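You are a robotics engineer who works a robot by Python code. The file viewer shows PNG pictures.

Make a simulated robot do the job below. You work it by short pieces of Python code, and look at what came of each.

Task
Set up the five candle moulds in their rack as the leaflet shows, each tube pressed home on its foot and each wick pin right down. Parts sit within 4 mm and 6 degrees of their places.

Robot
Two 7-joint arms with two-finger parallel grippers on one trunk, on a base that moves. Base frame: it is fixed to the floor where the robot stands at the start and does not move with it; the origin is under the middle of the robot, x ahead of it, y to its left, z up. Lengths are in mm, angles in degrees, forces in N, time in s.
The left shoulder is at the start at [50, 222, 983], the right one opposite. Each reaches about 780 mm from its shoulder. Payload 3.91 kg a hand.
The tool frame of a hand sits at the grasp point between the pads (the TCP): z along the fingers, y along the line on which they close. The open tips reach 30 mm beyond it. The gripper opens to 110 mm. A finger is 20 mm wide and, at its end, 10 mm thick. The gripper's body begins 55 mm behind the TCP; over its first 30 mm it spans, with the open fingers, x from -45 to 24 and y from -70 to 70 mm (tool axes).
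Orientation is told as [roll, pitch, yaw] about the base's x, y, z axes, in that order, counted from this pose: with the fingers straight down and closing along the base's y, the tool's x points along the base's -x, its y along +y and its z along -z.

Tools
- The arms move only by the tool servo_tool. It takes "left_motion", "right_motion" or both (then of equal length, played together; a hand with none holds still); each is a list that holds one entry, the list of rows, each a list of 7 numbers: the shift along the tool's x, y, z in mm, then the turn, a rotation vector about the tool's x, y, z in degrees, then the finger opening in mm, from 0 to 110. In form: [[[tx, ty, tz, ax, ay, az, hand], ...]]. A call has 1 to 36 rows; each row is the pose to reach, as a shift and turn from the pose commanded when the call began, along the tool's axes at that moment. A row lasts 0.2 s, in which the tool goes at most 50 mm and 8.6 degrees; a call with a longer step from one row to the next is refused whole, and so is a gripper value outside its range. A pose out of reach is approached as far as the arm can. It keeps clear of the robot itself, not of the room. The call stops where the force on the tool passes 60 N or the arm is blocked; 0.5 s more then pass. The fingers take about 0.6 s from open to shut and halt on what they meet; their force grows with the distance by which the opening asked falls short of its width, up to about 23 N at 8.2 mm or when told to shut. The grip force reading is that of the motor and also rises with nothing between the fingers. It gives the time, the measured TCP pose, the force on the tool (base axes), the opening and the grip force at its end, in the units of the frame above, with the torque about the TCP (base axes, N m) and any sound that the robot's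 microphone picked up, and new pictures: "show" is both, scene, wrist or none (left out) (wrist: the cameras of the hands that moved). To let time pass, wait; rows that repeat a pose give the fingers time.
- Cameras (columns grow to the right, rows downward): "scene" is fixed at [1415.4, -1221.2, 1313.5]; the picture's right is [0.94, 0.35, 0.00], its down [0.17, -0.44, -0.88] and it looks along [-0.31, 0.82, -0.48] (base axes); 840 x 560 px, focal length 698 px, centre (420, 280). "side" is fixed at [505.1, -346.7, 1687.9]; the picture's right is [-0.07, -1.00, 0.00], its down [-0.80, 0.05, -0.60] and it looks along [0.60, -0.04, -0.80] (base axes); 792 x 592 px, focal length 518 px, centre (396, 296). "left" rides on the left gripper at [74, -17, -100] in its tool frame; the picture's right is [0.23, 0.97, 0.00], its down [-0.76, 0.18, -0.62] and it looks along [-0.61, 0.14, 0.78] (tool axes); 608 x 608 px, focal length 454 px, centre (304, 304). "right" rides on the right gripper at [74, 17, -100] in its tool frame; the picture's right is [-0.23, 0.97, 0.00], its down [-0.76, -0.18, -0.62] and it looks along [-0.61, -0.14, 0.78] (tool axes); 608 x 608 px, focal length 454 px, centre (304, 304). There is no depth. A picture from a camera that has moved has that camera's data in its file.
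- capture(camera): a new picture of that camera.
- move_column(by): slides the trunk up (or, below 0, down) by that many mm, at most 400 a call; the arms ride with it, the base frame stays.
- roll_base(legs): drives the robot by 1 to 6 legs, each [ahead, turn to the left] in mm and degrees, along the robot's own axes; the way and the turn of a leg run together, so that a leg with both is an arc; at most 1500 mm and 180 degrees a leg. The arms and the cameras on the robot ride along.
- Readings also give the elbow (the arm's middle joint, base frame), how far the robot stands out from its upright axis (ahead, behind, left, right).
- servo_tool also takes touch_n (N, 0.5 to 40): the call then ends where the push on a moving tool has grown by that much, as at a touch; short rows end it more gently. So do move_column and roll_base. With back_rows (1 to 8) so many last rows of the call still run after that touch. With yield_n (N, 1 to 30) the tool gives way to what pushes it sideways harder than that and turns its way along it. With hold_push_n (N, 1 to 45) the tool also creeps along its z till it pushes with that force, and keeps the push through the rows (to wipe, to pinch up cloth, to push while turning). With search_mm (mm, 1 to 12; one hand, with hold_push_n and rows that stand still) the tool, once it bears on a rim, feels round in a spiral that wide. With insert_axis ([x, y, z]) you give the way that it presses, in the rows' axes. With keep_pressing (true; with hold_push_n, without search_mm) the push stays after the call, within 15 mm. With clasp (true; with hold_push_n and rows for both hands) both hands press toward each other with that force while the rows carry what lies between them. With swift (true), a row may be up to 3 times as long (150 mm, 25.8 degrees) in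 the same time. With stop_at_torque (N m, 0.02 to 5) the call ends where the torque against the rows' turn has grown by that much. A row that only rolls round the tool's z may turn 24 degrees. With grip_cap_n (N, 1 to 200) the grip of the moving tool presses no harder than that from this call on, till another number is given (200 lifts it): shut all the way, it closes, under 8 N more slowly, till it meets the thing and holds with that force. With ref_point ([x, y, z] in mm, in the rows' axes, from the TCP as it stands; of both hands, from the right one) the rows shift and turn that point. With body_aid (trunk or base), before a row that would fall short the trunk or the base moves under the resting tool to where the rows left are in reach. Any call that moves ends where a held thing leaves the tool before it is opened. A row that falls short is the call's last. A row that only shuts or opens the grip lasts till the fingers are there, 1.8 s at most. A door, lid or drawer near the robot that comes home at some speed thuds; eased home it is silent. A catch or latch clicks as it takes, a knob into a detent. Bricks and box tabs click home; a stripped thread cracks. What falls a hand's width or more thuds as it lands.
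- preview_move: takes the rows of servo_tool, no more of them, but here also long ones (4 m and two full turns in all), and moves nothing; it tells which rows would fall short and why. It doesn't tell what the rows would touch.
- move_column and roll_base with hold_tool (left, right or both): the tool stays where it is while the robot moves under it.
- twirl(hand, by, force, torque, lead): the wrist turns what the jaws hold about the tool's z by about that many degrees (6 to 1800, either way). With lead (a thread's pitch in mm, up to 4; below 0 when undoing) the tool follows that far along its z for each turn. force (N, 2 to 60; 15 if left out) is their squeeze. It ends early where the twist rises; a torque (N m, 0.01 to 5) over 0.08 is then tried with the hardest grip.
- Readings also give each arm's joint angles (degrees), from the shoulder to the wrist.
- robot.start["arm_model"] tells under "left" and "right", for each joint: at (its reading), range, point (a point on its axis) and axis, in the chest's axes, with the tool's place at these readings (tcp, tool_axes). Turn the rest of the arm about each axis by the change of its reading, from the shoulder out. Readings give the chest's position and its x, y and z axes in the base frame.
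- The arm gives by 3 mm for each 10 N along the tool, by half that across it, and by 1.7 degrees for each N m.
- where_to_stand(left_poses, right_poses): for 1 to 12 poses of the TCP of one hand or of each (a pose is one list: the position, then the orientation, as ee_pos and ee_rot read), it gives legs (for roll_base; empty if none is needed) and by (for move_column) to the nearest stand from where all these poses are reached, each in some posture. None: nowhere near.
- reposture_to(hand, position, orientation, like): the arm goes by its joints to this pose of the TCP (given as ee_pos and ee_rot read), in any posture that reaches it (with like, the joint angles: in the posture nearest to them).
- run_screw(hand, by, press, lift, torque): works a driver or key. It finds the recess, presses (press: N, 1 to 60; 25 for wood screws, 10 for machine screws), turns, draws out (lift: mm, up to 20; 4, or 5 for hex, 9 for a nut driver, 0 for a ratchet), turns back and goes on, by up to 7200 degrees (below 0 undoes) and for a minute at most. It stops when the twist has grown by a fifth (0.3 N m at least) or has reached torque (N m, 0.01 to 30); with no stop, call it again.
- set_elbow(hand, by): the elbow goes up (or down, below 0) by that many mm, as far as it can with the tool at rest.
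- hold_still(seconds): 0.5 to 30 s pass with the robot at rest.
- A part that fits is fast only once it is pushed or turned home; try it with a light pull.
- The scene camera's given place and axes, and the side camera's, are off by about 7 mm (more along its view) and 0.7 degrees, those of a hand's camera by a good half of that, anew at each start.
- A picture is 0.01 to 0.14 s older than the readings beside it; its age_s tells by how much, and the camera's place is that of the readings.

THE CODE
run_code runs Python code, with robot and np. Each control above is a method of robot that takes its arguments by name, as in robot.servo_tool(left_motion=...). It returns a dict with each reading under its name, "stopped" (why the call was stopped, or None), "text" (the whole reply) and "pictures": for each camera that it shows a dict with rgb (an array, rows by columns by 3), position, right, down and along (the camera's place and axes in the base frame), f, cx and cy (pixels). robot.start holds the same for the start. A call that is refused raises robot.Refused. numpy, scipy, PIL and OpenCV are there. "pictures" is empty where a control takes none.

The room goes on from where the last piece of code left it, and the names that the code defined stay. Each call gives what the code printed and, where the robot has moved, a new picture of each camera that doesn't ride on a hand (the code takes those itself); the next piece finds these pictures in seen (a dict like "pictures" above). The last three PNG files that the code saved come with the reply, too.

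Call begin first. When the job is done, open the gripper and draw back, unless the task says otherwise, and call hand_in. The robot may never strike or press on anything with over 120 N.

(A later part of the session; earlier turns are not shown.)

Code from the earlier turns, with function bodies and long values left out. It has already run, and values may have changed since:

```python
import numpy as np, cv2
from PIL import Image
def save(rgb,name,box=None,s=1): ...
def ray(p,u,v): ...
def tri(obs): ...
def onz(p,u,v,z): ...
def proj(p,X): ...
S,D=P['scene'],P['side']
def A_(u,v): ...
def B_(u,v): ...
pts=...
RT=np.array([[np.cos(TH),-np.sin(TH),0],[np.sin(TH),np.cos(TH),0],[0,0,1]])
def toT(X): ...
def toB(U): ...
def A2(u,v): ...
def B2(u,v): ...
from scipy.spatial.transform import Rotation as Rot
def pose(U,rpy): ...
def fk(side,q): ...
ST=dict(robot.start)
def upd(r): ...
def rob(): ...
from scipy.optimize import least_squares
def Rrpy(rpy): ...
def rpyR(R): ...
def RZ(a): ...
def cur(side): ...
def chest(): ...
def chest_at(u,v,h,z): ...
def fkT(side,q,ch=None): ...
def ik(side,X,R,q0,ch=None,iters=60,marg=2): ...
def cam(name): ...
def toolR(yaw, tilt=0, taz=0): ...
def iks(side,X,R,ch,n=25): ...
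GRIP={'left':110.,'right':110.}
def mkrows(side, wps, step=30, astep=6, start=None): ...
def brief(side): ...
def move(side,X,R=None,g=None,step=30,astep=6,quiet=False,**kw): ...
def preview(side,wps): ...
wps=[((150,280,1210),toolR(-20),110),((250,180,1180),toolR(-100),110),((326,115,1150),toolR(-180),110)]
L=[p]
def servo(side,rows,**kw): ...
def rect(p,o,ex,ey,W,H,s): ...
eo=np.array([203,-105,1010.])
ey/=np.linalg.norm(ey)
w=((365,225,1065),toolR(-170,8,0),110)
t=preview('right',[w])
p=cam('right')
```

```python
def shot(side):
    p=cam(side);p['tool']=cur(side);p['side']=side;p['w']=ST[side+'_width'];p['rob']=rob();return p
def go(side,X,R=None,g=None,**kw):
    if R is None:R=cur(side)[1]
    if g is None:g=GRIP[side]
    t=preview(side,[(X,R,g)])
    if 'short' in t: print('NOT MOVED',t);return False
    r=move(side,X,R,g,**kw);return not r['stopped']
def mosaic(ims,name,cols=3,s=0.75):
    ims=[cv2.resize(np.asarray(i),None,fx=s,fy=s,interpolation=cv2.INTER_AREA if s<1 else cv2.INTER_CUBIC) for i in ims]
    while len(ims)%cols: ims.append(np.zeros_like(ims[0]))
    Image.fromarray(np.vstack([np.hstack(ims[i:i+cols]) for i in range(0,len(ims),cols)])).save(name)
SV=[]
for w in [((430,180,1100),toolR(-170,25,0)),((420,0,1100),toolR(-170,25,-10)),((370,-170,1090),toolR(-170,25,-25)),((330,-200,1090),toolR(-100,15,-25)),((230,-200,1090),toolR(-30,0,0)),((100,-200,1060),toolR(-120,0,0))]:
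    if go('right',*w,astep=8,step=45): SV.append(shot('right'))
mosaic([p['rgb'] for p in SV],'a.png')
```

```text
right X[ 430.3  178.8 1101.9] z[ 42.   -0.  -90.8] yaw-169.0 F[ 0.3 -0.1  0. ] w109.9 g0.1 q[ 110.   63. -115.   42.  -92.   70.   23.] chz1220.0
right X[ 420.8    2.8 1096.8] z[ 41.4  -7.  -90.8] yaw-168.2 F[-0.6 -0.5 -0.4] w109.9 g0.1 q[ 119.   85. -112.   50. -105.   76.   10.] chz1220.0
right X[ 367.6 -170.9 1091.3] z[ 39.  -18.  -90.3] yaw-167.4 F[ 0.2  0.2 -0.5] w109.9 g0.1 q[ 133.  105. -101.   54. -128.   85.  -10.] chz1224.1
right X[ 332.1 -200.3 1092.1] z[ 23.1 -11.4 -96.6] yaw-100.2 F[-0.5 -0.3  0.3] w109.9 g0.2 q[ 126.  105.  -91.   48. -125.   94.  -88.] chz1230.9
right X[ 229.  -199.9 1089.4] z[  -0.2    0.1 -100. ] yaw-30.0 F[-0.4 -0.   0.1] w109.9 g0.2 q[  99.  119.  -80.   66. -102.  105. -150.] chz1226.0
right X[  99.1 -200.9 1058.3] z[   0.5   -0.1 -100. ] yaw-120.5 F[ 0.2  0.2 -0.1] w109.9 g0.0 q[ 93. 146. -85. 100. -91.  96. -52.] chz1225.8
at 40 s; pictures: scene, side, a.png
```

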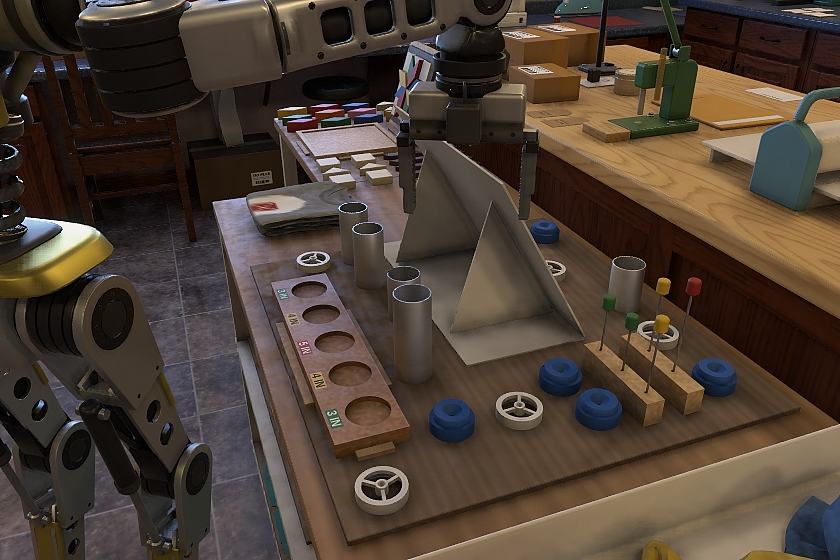

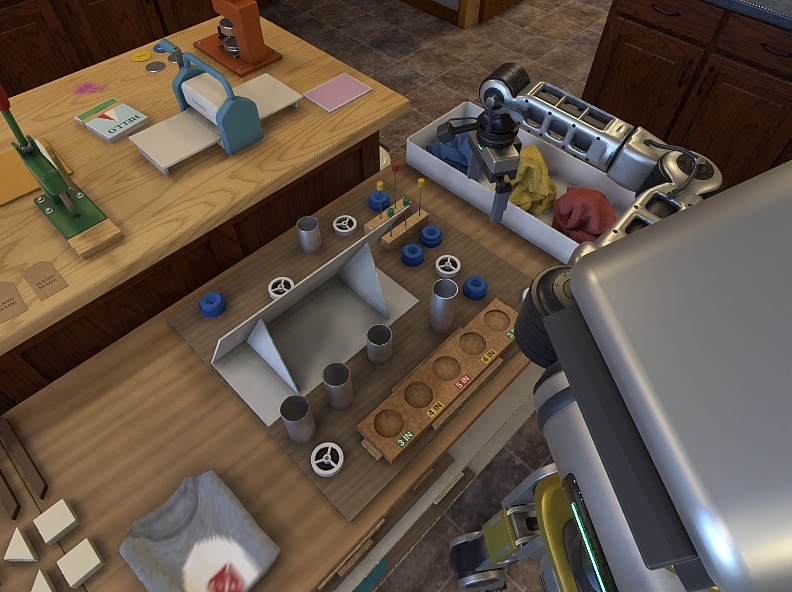

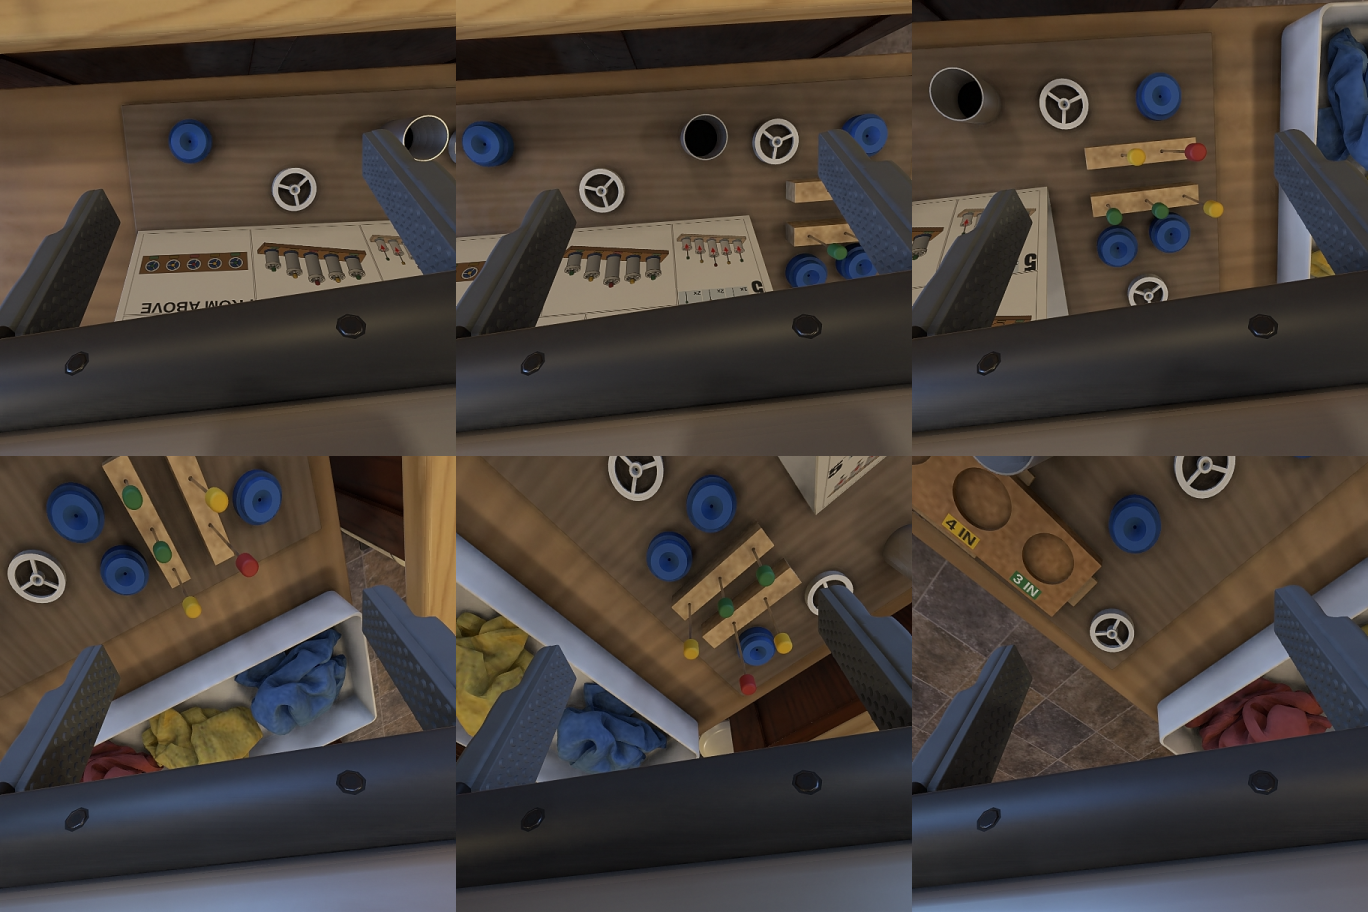

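```python
for w in [((80,-120,1000),toolR(-170,0,0)),((80,60,1010),toolR(-170,10,0)),((90,230,1060),toolR(-150,10,0)),((70,330,1060),toolR(-90,0,0)),((60,120,1060),toolR(-90,0,0)),((40,-40,1020),toolR(-70,0,0)),((20,0,1030),toolR(0,-10,0))]:
    if go('right',*w,astep=8,step=45): SV.append(shot('right'))
mosaic([p['rgb'] for p in SV[6:]],'a.png',cols=3)
```

```text
NOT MOVED right hand would fall short: row 1 (row 1: joint 2, 6 at its end (1 is at the shoulder); short by 51.0 mm and 25.0 degrees; another posture of the arm reaches the last pose; with body_aid the robot looks for a place from which the rows are in reach)
right X[  78.6   61.5 1010.8] z[ 17.1   0.3 -98.5] yaw-169.7 F[ 0.3 -0.3  0.5] w109.9 g0.0 q[ 108.  128. -106.  138. -108.   92.   55.] chz1226.1
right X[  88.9  229.5 1060.4] z[ 17.8   0.1 -98.4] yaw-149.8 F[ 0.2 -0.8 -0.2] w109.9 g0.1 q[ 110.   86. -107.  127.  -97.   93.   66.] chz1227.4
right X[  71.1  329.  1059.4] z[  -0.5   -0.  -100. ] yaw-89.4 F[-0.2  0.4 -0.1] w109.9 g0.0 q[ 106.   65. -105.  110.  -84.   87.    8.] chz1228.9
right X[  55.6  123.9 1060.4] z[  -0.5   -0.  -100. ] yaw-90.0 F[-0.4  0.6  0.1] w109.9 g0.2 q[ 116.  111. -104.  135.  -89.  103.  -10.] chz1228.2
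right X[  41.7  -40.5 1023.2] z[   1.    -0.6 -100. ] yaw-70.1 F[-0.5 -1.2  0.2] w109.9 g0.2 q[ 94. 146. -93. 134. -93.  92. -67.] chz1219.9
right X[  22.2   -2.4 1028.3] z[-17.9  -0.  -98.4] yaw0.0 F[-0.1 -0.3 -0.5] w109.9 g0.0 q[  90.  137.  -92.  134.  -83.   95. -128.] chz1224.7
at 50 s; pictures: scene, side, a.png
```

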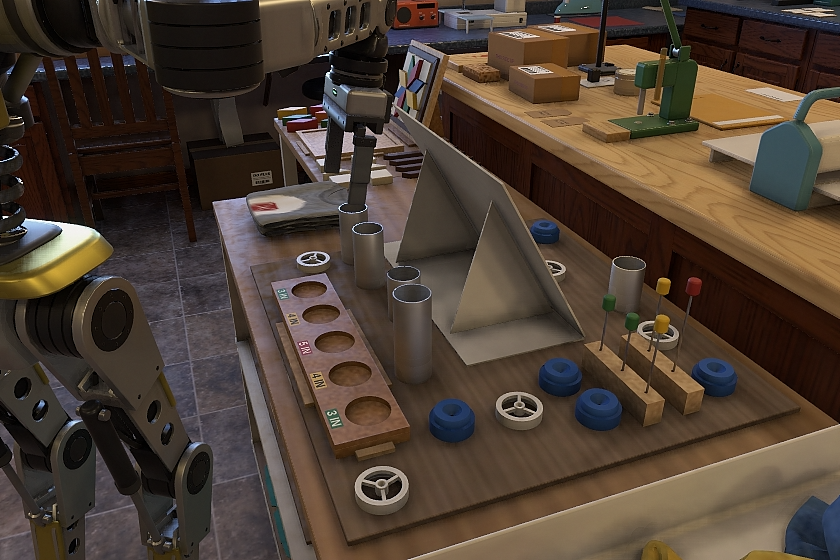

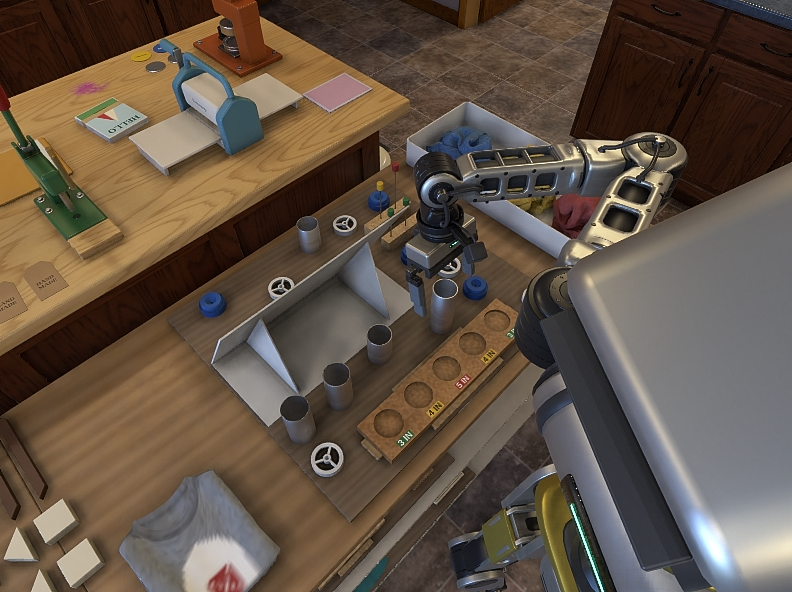

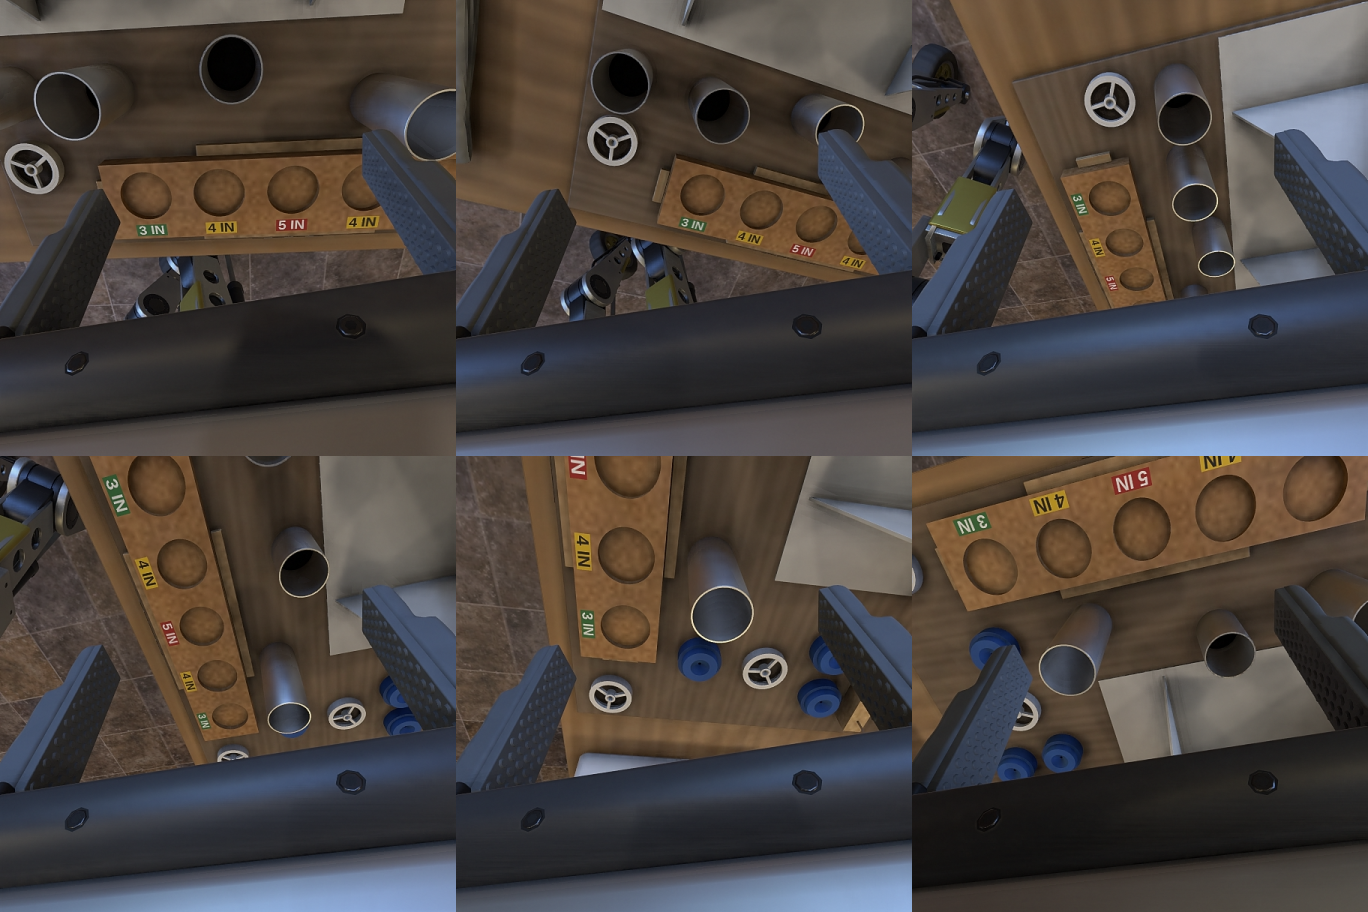

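```python
W={k:toT(tri([A_(*a),B_(*b)])[0]) for k,(a,b) in pts.items()}
W['sp4']=np.array([411,104,756.])
def patch(p,C,half=40,s=5):
    # top view: up = +u, left = +v
    return rect(p,np.array(C)+np.array([half,half,0]),(0,-1,0),(-1,0,0),2*half,2*half,s)
mask=np.zeros((608,608),np.uint8)
cv2.fillPoly(mask,[np.array([[0,375],[75,300],[110,250],[138,246],[166,295],[100,440],[520,368],[478,235],[478,172],[515,168],[555,208],[608,215],[608,608],[0,608]])],1)
MASK={'right':mask}
def vis(p,C,r=32):
    a=np.linspace(0,2*np.pi,16,endpoint=False)
    X=np.array(C)+r*np.c_[np.cos(a),np.sin(a),0*a]
    if ((X-p['position'])@p['along']<30).any():return False
    uv=proj(p,X)
    if (uv<2).any() or (uv>605).any():return False
    return not MASK[p['side']][uv[:,1].astype(int),uv[:,0].astype(int)].any()
for nm,keys in (('a.png',['sp0','sp2','sp4','sp3']),('b.png',['f0','f1','f3','f4']),('c.png',['t1','t2','h1','h3'])):
    ims=[]
    for k in keys:
        l=[patch(p,W[k],s=3.5) for p in SV if vis(p,W[k])][:5]
        while len(l)<5:l.append(np.zeros((280,280,3),np.uint8))
        ims+=l
    mosaic(ims,nm,5,1)
```

```text
at 50 s; pictures: a.png, b.png, c.png
```

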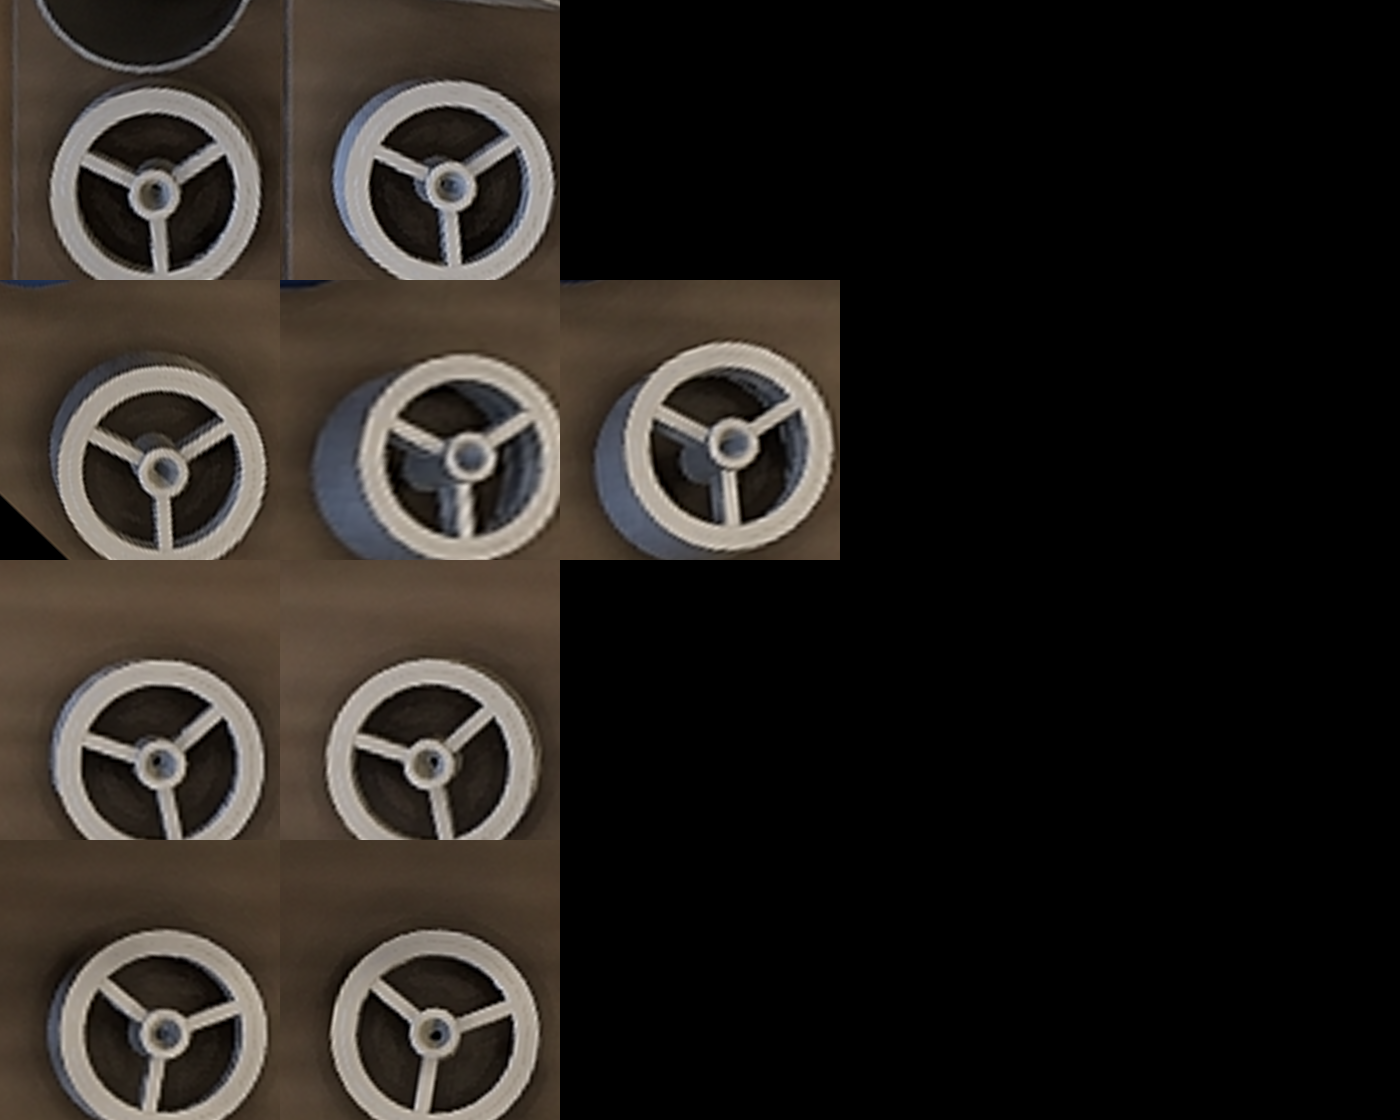

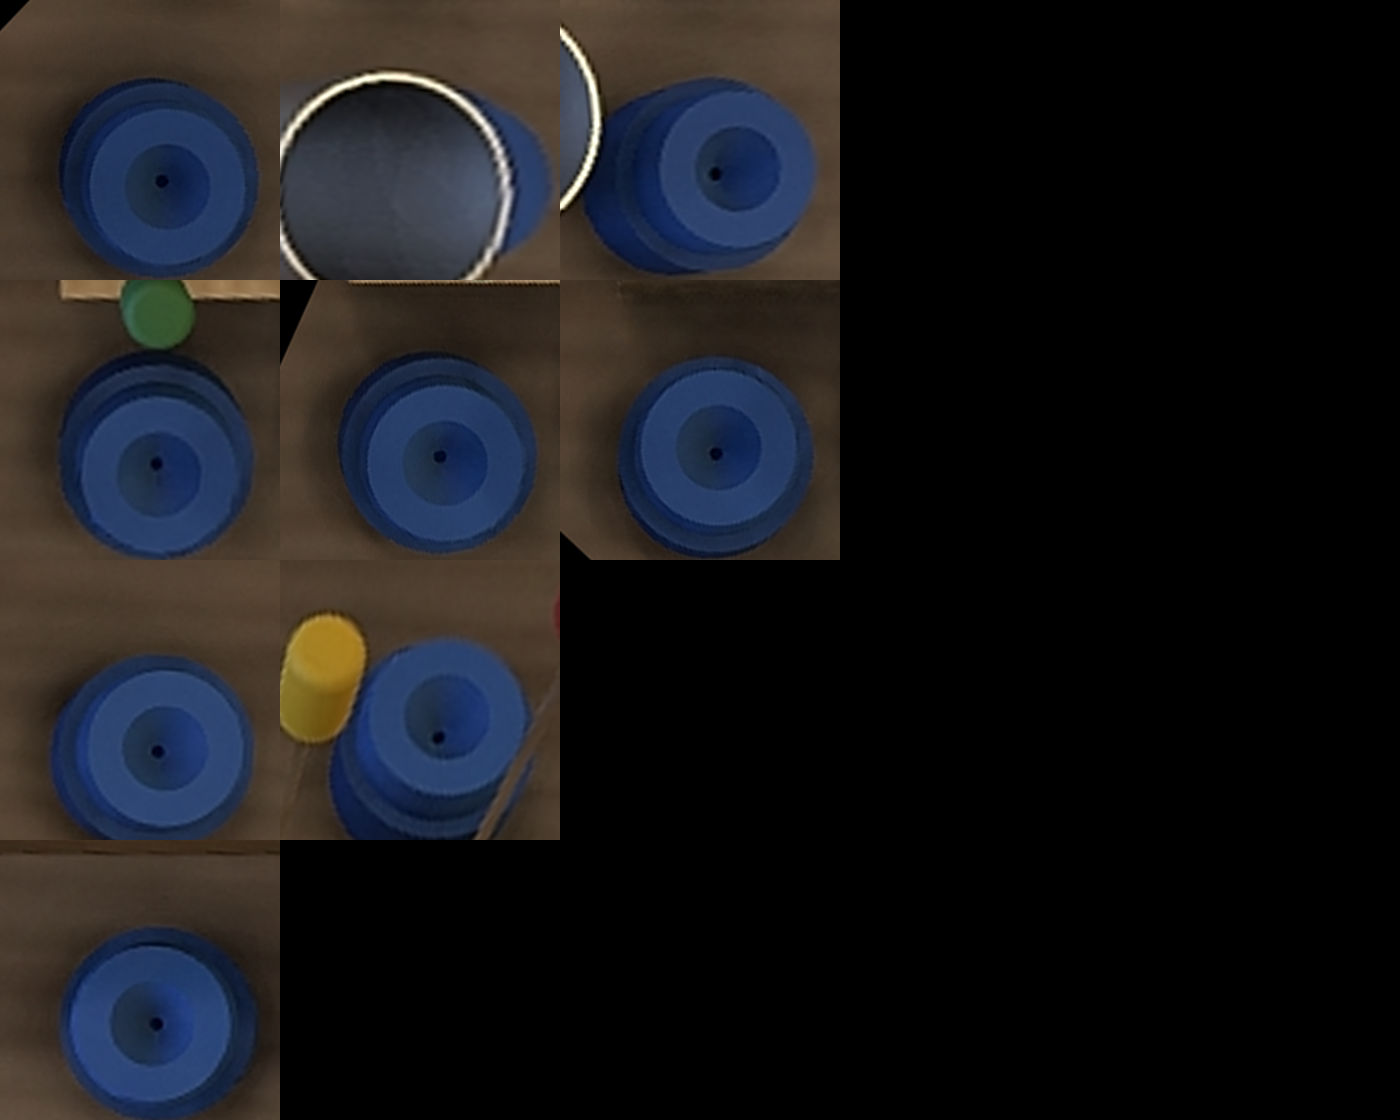

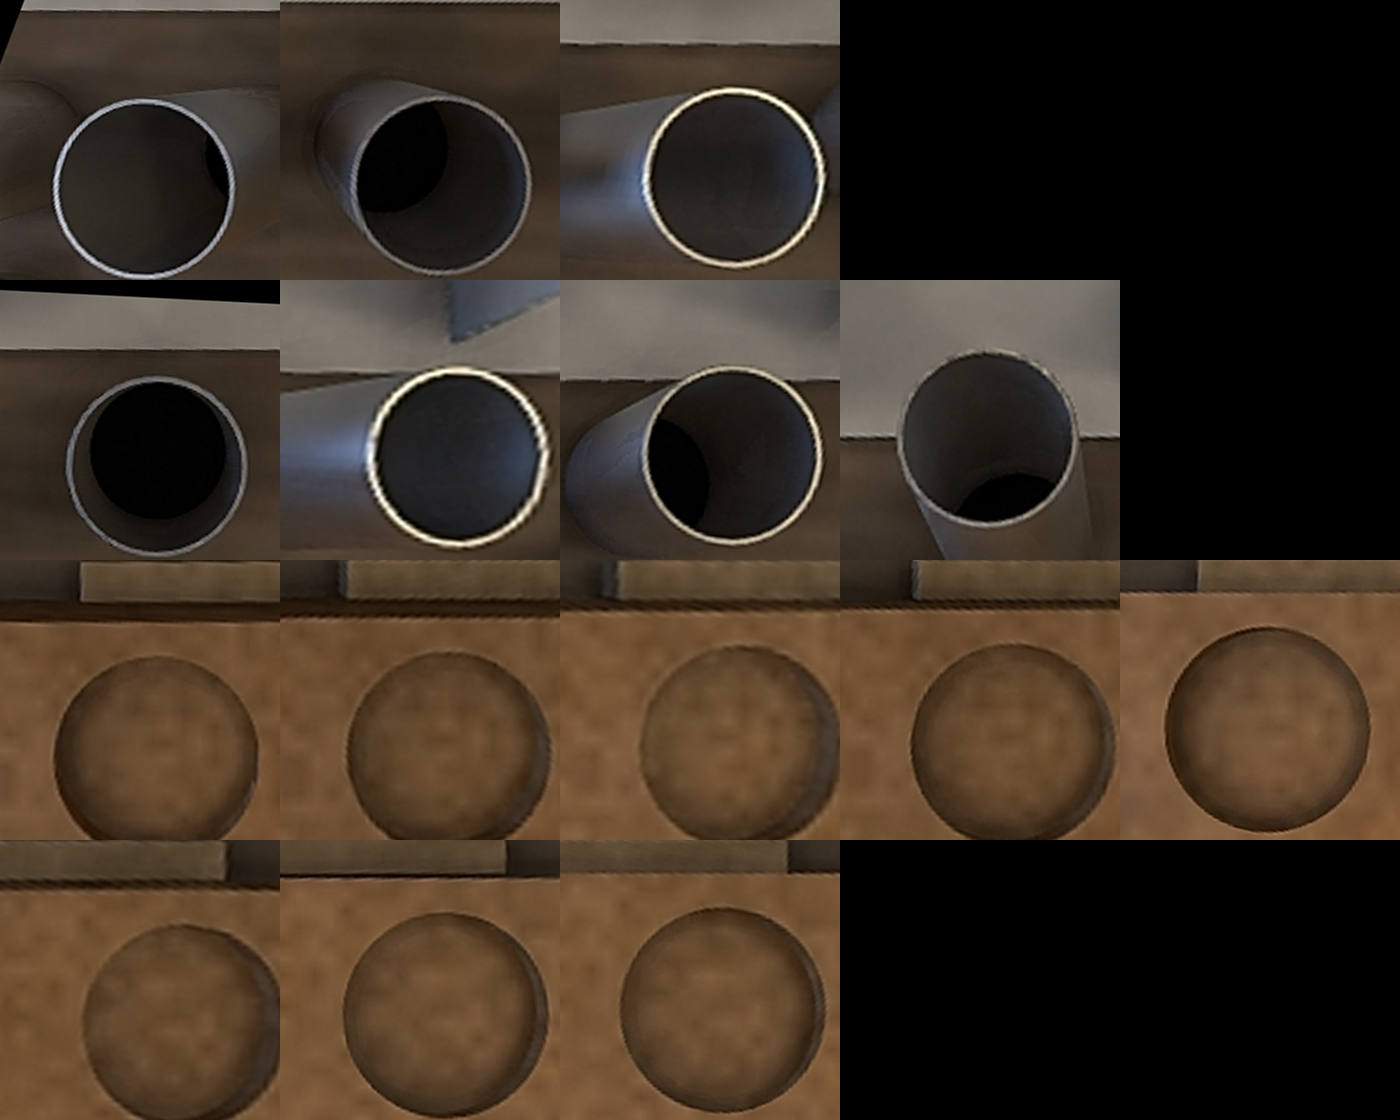

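```python
from scipy.ndimage import map_coordinates,gaussian_filter
ANG=np.linspace(0,2*np.pi,72,endpoint=False)
# (radius, kind): +1 brighter outside, -1 darker outside, 0 bright ridge
TYP={'sp':[(22.6,1),(29.8,-1)],'f':[(12,1),(22.2,-1)],'t':[(24.8,0)],'h':[(29,1)]}
def typ(k): return 'sp' if k.startswith('sp') else k[0]
def detect(p,C,ty,search=20,s=4,feats=None):
    half=36+search;im=patch(p,C,half,s).astype(np.float32)
    g=im@np.array([.3,.55,.15],np.float32);g=np.log(g+15)
    mk=rect(dict(p,rgb=(1-MASK[p['side']])*255),np.array(C)+np.array([half,half,0]),(0,-1,0),(-1,0,0),2*half,2*half,s)>250
    g=gaussian_filter(g,0.35*s)
    def samp(I,du,dv,o=1): return map_coordinates(I,[(half-du)*s,(half-dv)*s],order=o,mode='nearest')
    def resp(cu,cv_,r,k):
        f=lambda rr:samp(g,cu+rr*np.cos(ANG),cv_+rr*np.sin(ANG))
        if k==0:return f(r)-0.5*(f(r-1.6)+f(r+1.6))
        return k*(f(r+.6)-f(r-.6))
    fe=feats or TYP[ty]
    gs=np.arange(-search,search+.1,.75);U,V=np.meshgrid(gs,gs,indexing='ij')
    sc=0
    for r,k in fe:
        sc=sc+np.max([np.clip(resp(U[...,None],V[...,None],r*m,k),-.05,.15).mean(-1) for m in(.98,1,1.02)],0)
    i=np.unravel_index(np.argmax(sc),sc.shape);c=np.array([U[i],V[i]]);rs=[r for r,k in fe]
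    for it in range(3):
        E=[]
        for j,(r,k) in enumerate(fe):
            dr=np.arange(-1.5,1.51,.1) if it==0 else np.arange(-.9,.91,.1)
            Rr=resp(c[0],c[1],(rs[j]+dr)[:,None],k);b=Rr.argmax(0);rr=rs[j]+dr[b]
            Pp=c+rr[:,None]*np.c_[np.cos(ANG),np.sin(ANG)]
            ok=(Rr.max(0)>.02)&(b>0)&(b<len(dr)-1)&(samp(mk.astype(float),Pp[:,0],Pp[:,1],0)>.5)
            E.append(Pp[ok])
        if min(len(e) for e in E)<10:return None
        fun=lambda x:np.concatenate([np.linalg.norm(e-x[:2],axis=1)-x[2+j] for j,e in enumerate(E)])
        o=least_squares(fun,np.r_[c,rs],loss='cauchy',f_scale=.2);c=o.x[:2];rs=list(o.x[2:])
    inl=(np.abs(o.fun)<.35).sum()/(72*len(fe))
    return np.array(C)+np.r_[c,0],np.array(rs),inl
keys=[k for k in W if k[:-1] in('h','t','sp','f')]
OBS=[]
for k in keys:
    for i,p in enumerate(SV):
        C=W[k]+np.array([-12,-5,0])
        if vis(p,C,20):
            d=detect(p,C,typ(k),search=12)
            if d and d[2]>.55: OBS.append((k,i,proj(p,d[0]),d[1][-1]/(C[2]-p['position'][2]),d[2]));print(k,i,d[0],d[1],round(d[2],2))
```

```text
h0 6 [-16.5 162.  762.3] [29.3] 1.0
h0 7 [-15.1 157.9 762.3] [29.1] 0.94
h0 8 [-13.2 154.2 762.3] [29.2] 0.97
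h0 9 [-12.7 156.9 762.3] [29.2] 0.79
h0 11 [ -8.  164.5 762.3] [29.3] 0.81
h1 6 [-16.5  77.7 762.4] [29.3] 0.96
h1 7 [-15.1  74.2 762.4] [29.1] 1.0
h1 8 [-13.3  70.6 762.4] [29.1] 0.99
h1 9 [-12.8  73.  762.4] [29.2] 1.0
h1 11 [ -8.1  80.3 762.4] [29.3] 1.0
h2 6 [-16.1  -6.4 763.2] [29.2] 0.96
h2 8 [-13.1 -12.2 763.2] [29.] 0.86
h2 9 [-12.7 -10.5 763.2] [29.1] 1.0
h2 11 [ -8.2  -3.9 763.2] [29.2] 0.92
h3 5 [-15.1 -85.  763. ] [29.3] 0.99
h3 9 [-13.  -94.5 763. ] [29.1] 0.99
h3 10 [ -9.8 -89.  763. ] [29.4] 1.0
h3 11 [ -8.3 -88.2 763. ] [29.3] 1.0
h4 5 [ -15.3 -169.1  762.6] [29.3] 1.0
h4 9 [ -13.1 -178.6  762.6] [29.1] 0.9
h4 10 [  -9.9 -173.4  762.6] [29.4] 1.0
h4 11 [  -8.4 -172.7  762.6] [29.4] 1.0
t0 7 [ 98.6 280.2 843. ] [25.1] 1.0
t0 8 [101.1 276.  843. ] [25.] 1.0
t1 6 [ 95.8 187.6 843.3] [25.2] 1.0
t1 7 [ 96.9 182.6 843.3] [25.] 1.0
t1 8 [ 99.1 179.  843.3] [24.9] 1.0
t2 6 [114.1  57.9 818.6] [25.] 1.0
t2 8 [116.9  51.9 818.6] [24.7] 0.97
t2 9 [117.6  53.5 818.6] [24.9] 1.0
t2 11 [122.6  60.7 818.6] [25.] 0.99
t3 9 [ 77.3 -96.7 869.7] [24.9] 0.99
t3 10 [ 81.6 -91.  869.7] [25.2] 1.0
t3 11 [ 82.9 -89.7 869.7] [25.1] 1.0
t4 1 [452.8 -36.4 820. ] [24.6] 1.0
t4 2 [452.8 -33.4 820. ] [24.8] 1.0
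sp0 6 [ 18.7 289.2 754.2] [22.8 30.2] 0.94
sp0 7 [ 19.9 284.4 754.2] [22.7 30. ] 0.82
sp0 8 [ 21.9 280.4 754.2] [22.7 30. ] 0.9
sp1 5 [ -35.9 -288.9  755.7] [22.6 30. ] 0.92
sp1 10 [ -30.9 -293.   755.7] [22.6 30.1] 0.88
sp2 3 [ 168.9 -220.4  757.9] [22.6 29.8] 0.9
sp2 9 [ 172.2 -226.7  757.9] [22.3 29.9] 0.81
sp2 10 [ 175.9 -222.4  757.9] [22.5 29.8] 0.89
sp3 1 [ 441.2 -138.2  756.8] [22.4 29.7] 0.87
sp3 2 [ 441.1 -135.9  756.8] [22.4 29.9] 0.96
f0 5 [  81.1 -212.9  770.8] [12.2 22.3] 0.99
f0 10 [  86.2 -215.8  770.8] [12.1 22.3] 0.83
f1 2 [ 247.4 -181.3  771.1] [12.1 22.2] 0.94
f1 3 [ 250.7 -183.1  771.1] [12.1 22.3] 0.97
f1 4 [ 255.1 -181.2  771.1] [12.2 22.2] 1.0
f1 11 [ 259.8 -185.4  771.1] [12.1 22.4] 0.84
f2 2 [ 257.4 -258.3  771.3] [12.1 22.2] 0.99
f2 3 [ 260.5 -260.2  771.3] [12.1 22.3] 0.97
f2 4 [ 264.8 -258.5  771.3] [12.1 22.2] 0.99
f2 10 [ 267.9 -262.4  771.3] [12.  22.3] 0.75
f2 11 [ 269.5 -262.8  771.3] [12.1 22.3] 0.62
f3 2 [ 440.8 -256.7  769.8] [12.1 22.3] 0.99
f3 3 [ 444.7 -258.7  769.8] [12.2 22.3] 0.99
f3 4 [ 449.9 -257.2  769.8] [12.1 22.4] 0.85
f4 0 [463.7 236.8 770. ] [12.1 22.3] 0.76
f4 1 [463.8 239.6 770. ] [12.1 22.2] 0.85
sp4 0 [392.9  98.6 756. ] [22.2 29.9] 0.81
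sp4 1 [392.9 101.2 756. ] [22.3 29.8] 0.87
at 50 s; pictures: none, as the robot has not moved
```

```python
np.set_printoptions(precision=2)
def camR(p): return np.c_[p['right'],p['down'],p['along']]
for p in SV:
    X,R=p['tool'];print(R.T@(p['position']-X),np.degrees(Rot.from_matrix(R.T@camR(p)).as_rotvec()))
def corr(p,c,n=None):
    R=camR(p);q=dict(p)
    q['position']=p['position']+R@c[:3];R2=R@Rot.from_rotvec(np.radians(c[3:6])).as_matrix()
    if n is not None:
        q['position']=q['position']+n[:3];R2=Rot.from_rotvec(np.radians(n[3:6])).as_matrix()@R2
    q['right'],q['down'],q['along']=R2.T
    if len(c)>6:q['f']=p['f']*(1+c[6]/100)
    return q
zc=lambda k:{'t0':'t4in','t1':'t4in','t2':'t3in','t4':'t3in','t3':'t5in'}.get(k,typ(k))
ZK=sorted({zc(k) for k in keys})
def ba(SV,OBS,sp=.5,sa=.1):
    nk=len(keys);n=len(SV)
    x0=np.r_[np.zeros(6),np.concatenate([W[k][:2] for k in keys]),[np.mean([W[k][2] for k in keys if zc(k)==z]) for z in ZK],np.zeros(6*n)]
    def un(x):
        Z=dict(zip(ZK,x[6+2*nk:6+2*nk+len(ZK)]))
        return x[:6],{k:np.r_[x[6+2*i:8+2*i],Z[zc(k)]] for i,k in enumerate(keys)},x[-6*n:].reshape(n,6)
    def fun(x):
        c,Pp,N=un(x);cs=[corr(p,c,N[i]) for i,p in enumerate(SV)]
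        r=[(proj(cs[i],Pp[k])-uv)/.3 for k,i,uv,_,_ in OBS]
        return np.r_[np.concatenate(r),(N[:,:3]/sp).ravel(),(N[:,3:]/sa).ravel(),c[:3]/4,c[3:]/.5]
    o=least_squares(fun,x0);c,Pp,N=un(o.x)
    cov=np.linalg.inv(o.jac.T@o.jac)
    print('rms px',.3*np.sqrt(np.mean(o.fun[:2*len(OBS)]**2)),'cal',c,'sd',np.sqrt(np.diag(cov))[:6],'zsd',np.sqrt(np.diag(cov))[6+2*nk:6+2*nk+len(ZK)])
    return c,Pp,N
c,W2,N=ba(SV,OBS);print(N)
for k in keys:print(k,W2[k])
```

```text
[ 73.63  16.41 -99.24] [-27.35 -34.59  98.79]
[ 74.37  16.69 -99.86] [-27.46 -34.58  98.9 ]
[  74.63   16.35 -100.69] [-27.59 -34.47  98.79]
[  74.05   16.38 -100.26] [-27.41 -34.47  98.68]
[  74.89   17.   -100.77] [-27.53 -34.53  98.77]
[  73.13   16.71 -100.19] [-27.31 -34.5   98.77]
[  72.9    18.37 -100.49] [-27.4  -34.52  98.66]
[  72.87   17.01 -100.23] [-27.32 -34.53  98.75]
[  74.61   16.6  -100.19] [-27.43 -34.49  98.89]
[ 72.59  15.88 -99.98] [-27.5  -34.39  98.87]
[  73.99   18.54 -100.02] [-27.22 -34.43  98.76]
[  73.92   17.18 -101.52] [-27.45 -34.45  98.85]
rms px 0.07043250531449642 cal [-1.97 -1.51 -0.86 -0.07  0.18 -0.  ] sd [0.45 1.26 1.82 0.07 0.06 0.07] zsd [2.47 2.42 2.46 2.37 2.32 2.4 ]
[[-0.11 -0.1  -0.04 -0.03  0.03 -0.  ]
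 [-0.09  0.03  0.15  0.    0.02 -0.01]
 [ 0.27 -0.04 -0.   -0.01 -0.07  0.01]
 [-0.06  0.11  0.18  0.01  0.01 -0.02]
 [ 0.03 -0.08 -0.24 -0.    0.05 -0.  ]
 [ 0.14 -0.    0.06 -0.02 -0.02 -0.  ]
 [ 0.21  0.24  0.03  0.06 -0.02 -0.  ]
 [-0.2  -0.2  -0.02 -0.07  0.04  0.03]
 [ 0.08 -0.26  0.29 -0.11 -0.03  0.01]
 [ 0.37  0.57  0.38  0.07 -0.01  0.03]
 [-0.65 -0.58 -0.16 -0.05  0.04 -0.06]
 [ 0.    0.31 -0.61  0.03  0.05  0.03]]
h0 [-10.76 160.3  772.44]
h1 [-10.7   78.39 772.44]
h2 [-10.61  -3.51 772.44]
h3 [-10.63 -85.42 772.44]
h4 [ -10.58 -167.36  772.44]
t0 [100.31 280.12 851.82]
t1 [ 98.65 185.15 851.82]
t2 [116.47  59.45 826.84]
t3 [ 77.64 -86.6  877.44]
t4 [453.71 -34.92 826.84]
sp0 [ 23.41 283.8  764.73]
sp1 [ -31.11 -284.65  764.73]
sp2 [ 171.43 -217.45  764.73]
sp3 [ 442.29 -135.57  764.73]
f0 [  83.   -210.19  778.49]
f1 [ 251.82 -180.48  778.49]
f2 [ 261.55 -256.27  778.49]
f3 [ 442.13 -254.23  778.49]
f4 [464.32 235.82 778.49]
sp4 [394.75  99.99 764.73]
at 50 s; pictures: none, as the robot has not moved
```

```python
np.set_printoptions(precision=1)
CAL={'right':c.copy()}
SVc=[corr(p,c,N[i]) for i,p in enumerate(SV)];Lc=[corr(dict(p,side='right'),c) for p in L]
def tcam(p):
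    p=dict(p);p['position']=toT(p['position'])
    for k in('right','down','along'):p[k]=RT.T@np.array(p[k])
    return p
for nm,p0,j,F in(('scene',S,0,A_),('side',D,1,B_)):
    pt=tcam(p0)
    fun=lambda x:np.r_[np.concatenate([proj(corr(pt,x),W2[k])-np.array(F(*pts[k][j])[1:]) for k in keys if k in pts]),x[:3]/8,x[3:]/.8]
    o=least_squares(fun,np.zeros(6),loss='soft_l1',f_scale=.5);CAL[nm]=o.x;print(nm,o.x,np.std(o.fun))
Sc,Dc=corr(tcam(S),CAL['scene']),corr(tcam(D),CAL['side'])
def a_(u,v):return(Sc,230+u/2,90+v/2)
def b_(u,v):return(Dc,150+u/2.6,130+v/2.6)
for k,(a,b) in pts.items():
    if k not in keys: print(k,*tri([a_(*a),b_(*b)]))
print('easel foot',onz(Lc[2],300/1.5,226/1.5,753),onz(Lc[1],702/1.5,163/1.5,753),onz(Lc[1],78/1.5,200/1.5,753))
print('table',onz(Dc,655,226,745),onz(Sc,213,202,745))
save(SV[8]['rgb'],'a.png',s=1.7);save(SV[9]['rgb'],'b.png',s=1.7)
im=rect(SVc[9],(100,250,744),(0,-1,0),(-1,0,0),600,400,2);save(im,'c.png')
```

```text
scene [-4.1 -0.8 -7.7  0.2 -0.2  0.3] 0.4021171920855705
side [ 4.5  2.5 -5.2  0.1  0.4 -0.2] 0.3385431030532689
mat_a [-83.6 323.8 750.6] [0.1, 0.1]
mat_b [ -81.2 -333.1  746.8] [0.8, 0.8]
red [ 380.4 -251.3  912.7] [0.1, 0.1]
y1 [ 380.1 -200.7  887.1] [0.0, 0.0]
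y2 [ 319.6 -275.5  886.5] [0.1, 0.1]
g1 [ 319.2 -175.3  861.2] [0.4, 0.4]
g2 [ 318.2 -226.   862. ] [0.2, 0.2]
easeltopR [ 192.7  -99.2 1016.4] [1.1, 1.1]
easeltopL [ 194.8  320.9 1014.1] [0.2, 0.2]
easelbaseR [154.4 -99.1 753.2] [0.6, 0.6]
easel foot [344.8 322.1 753. ] [345.  -99.1 753. ] [344.7 322.8 753. ]
table [-108.2 -703.4  745. ] [-111.9  679.6  745. ]
at 50 s; pictures: a.png, b.png, c.png
```

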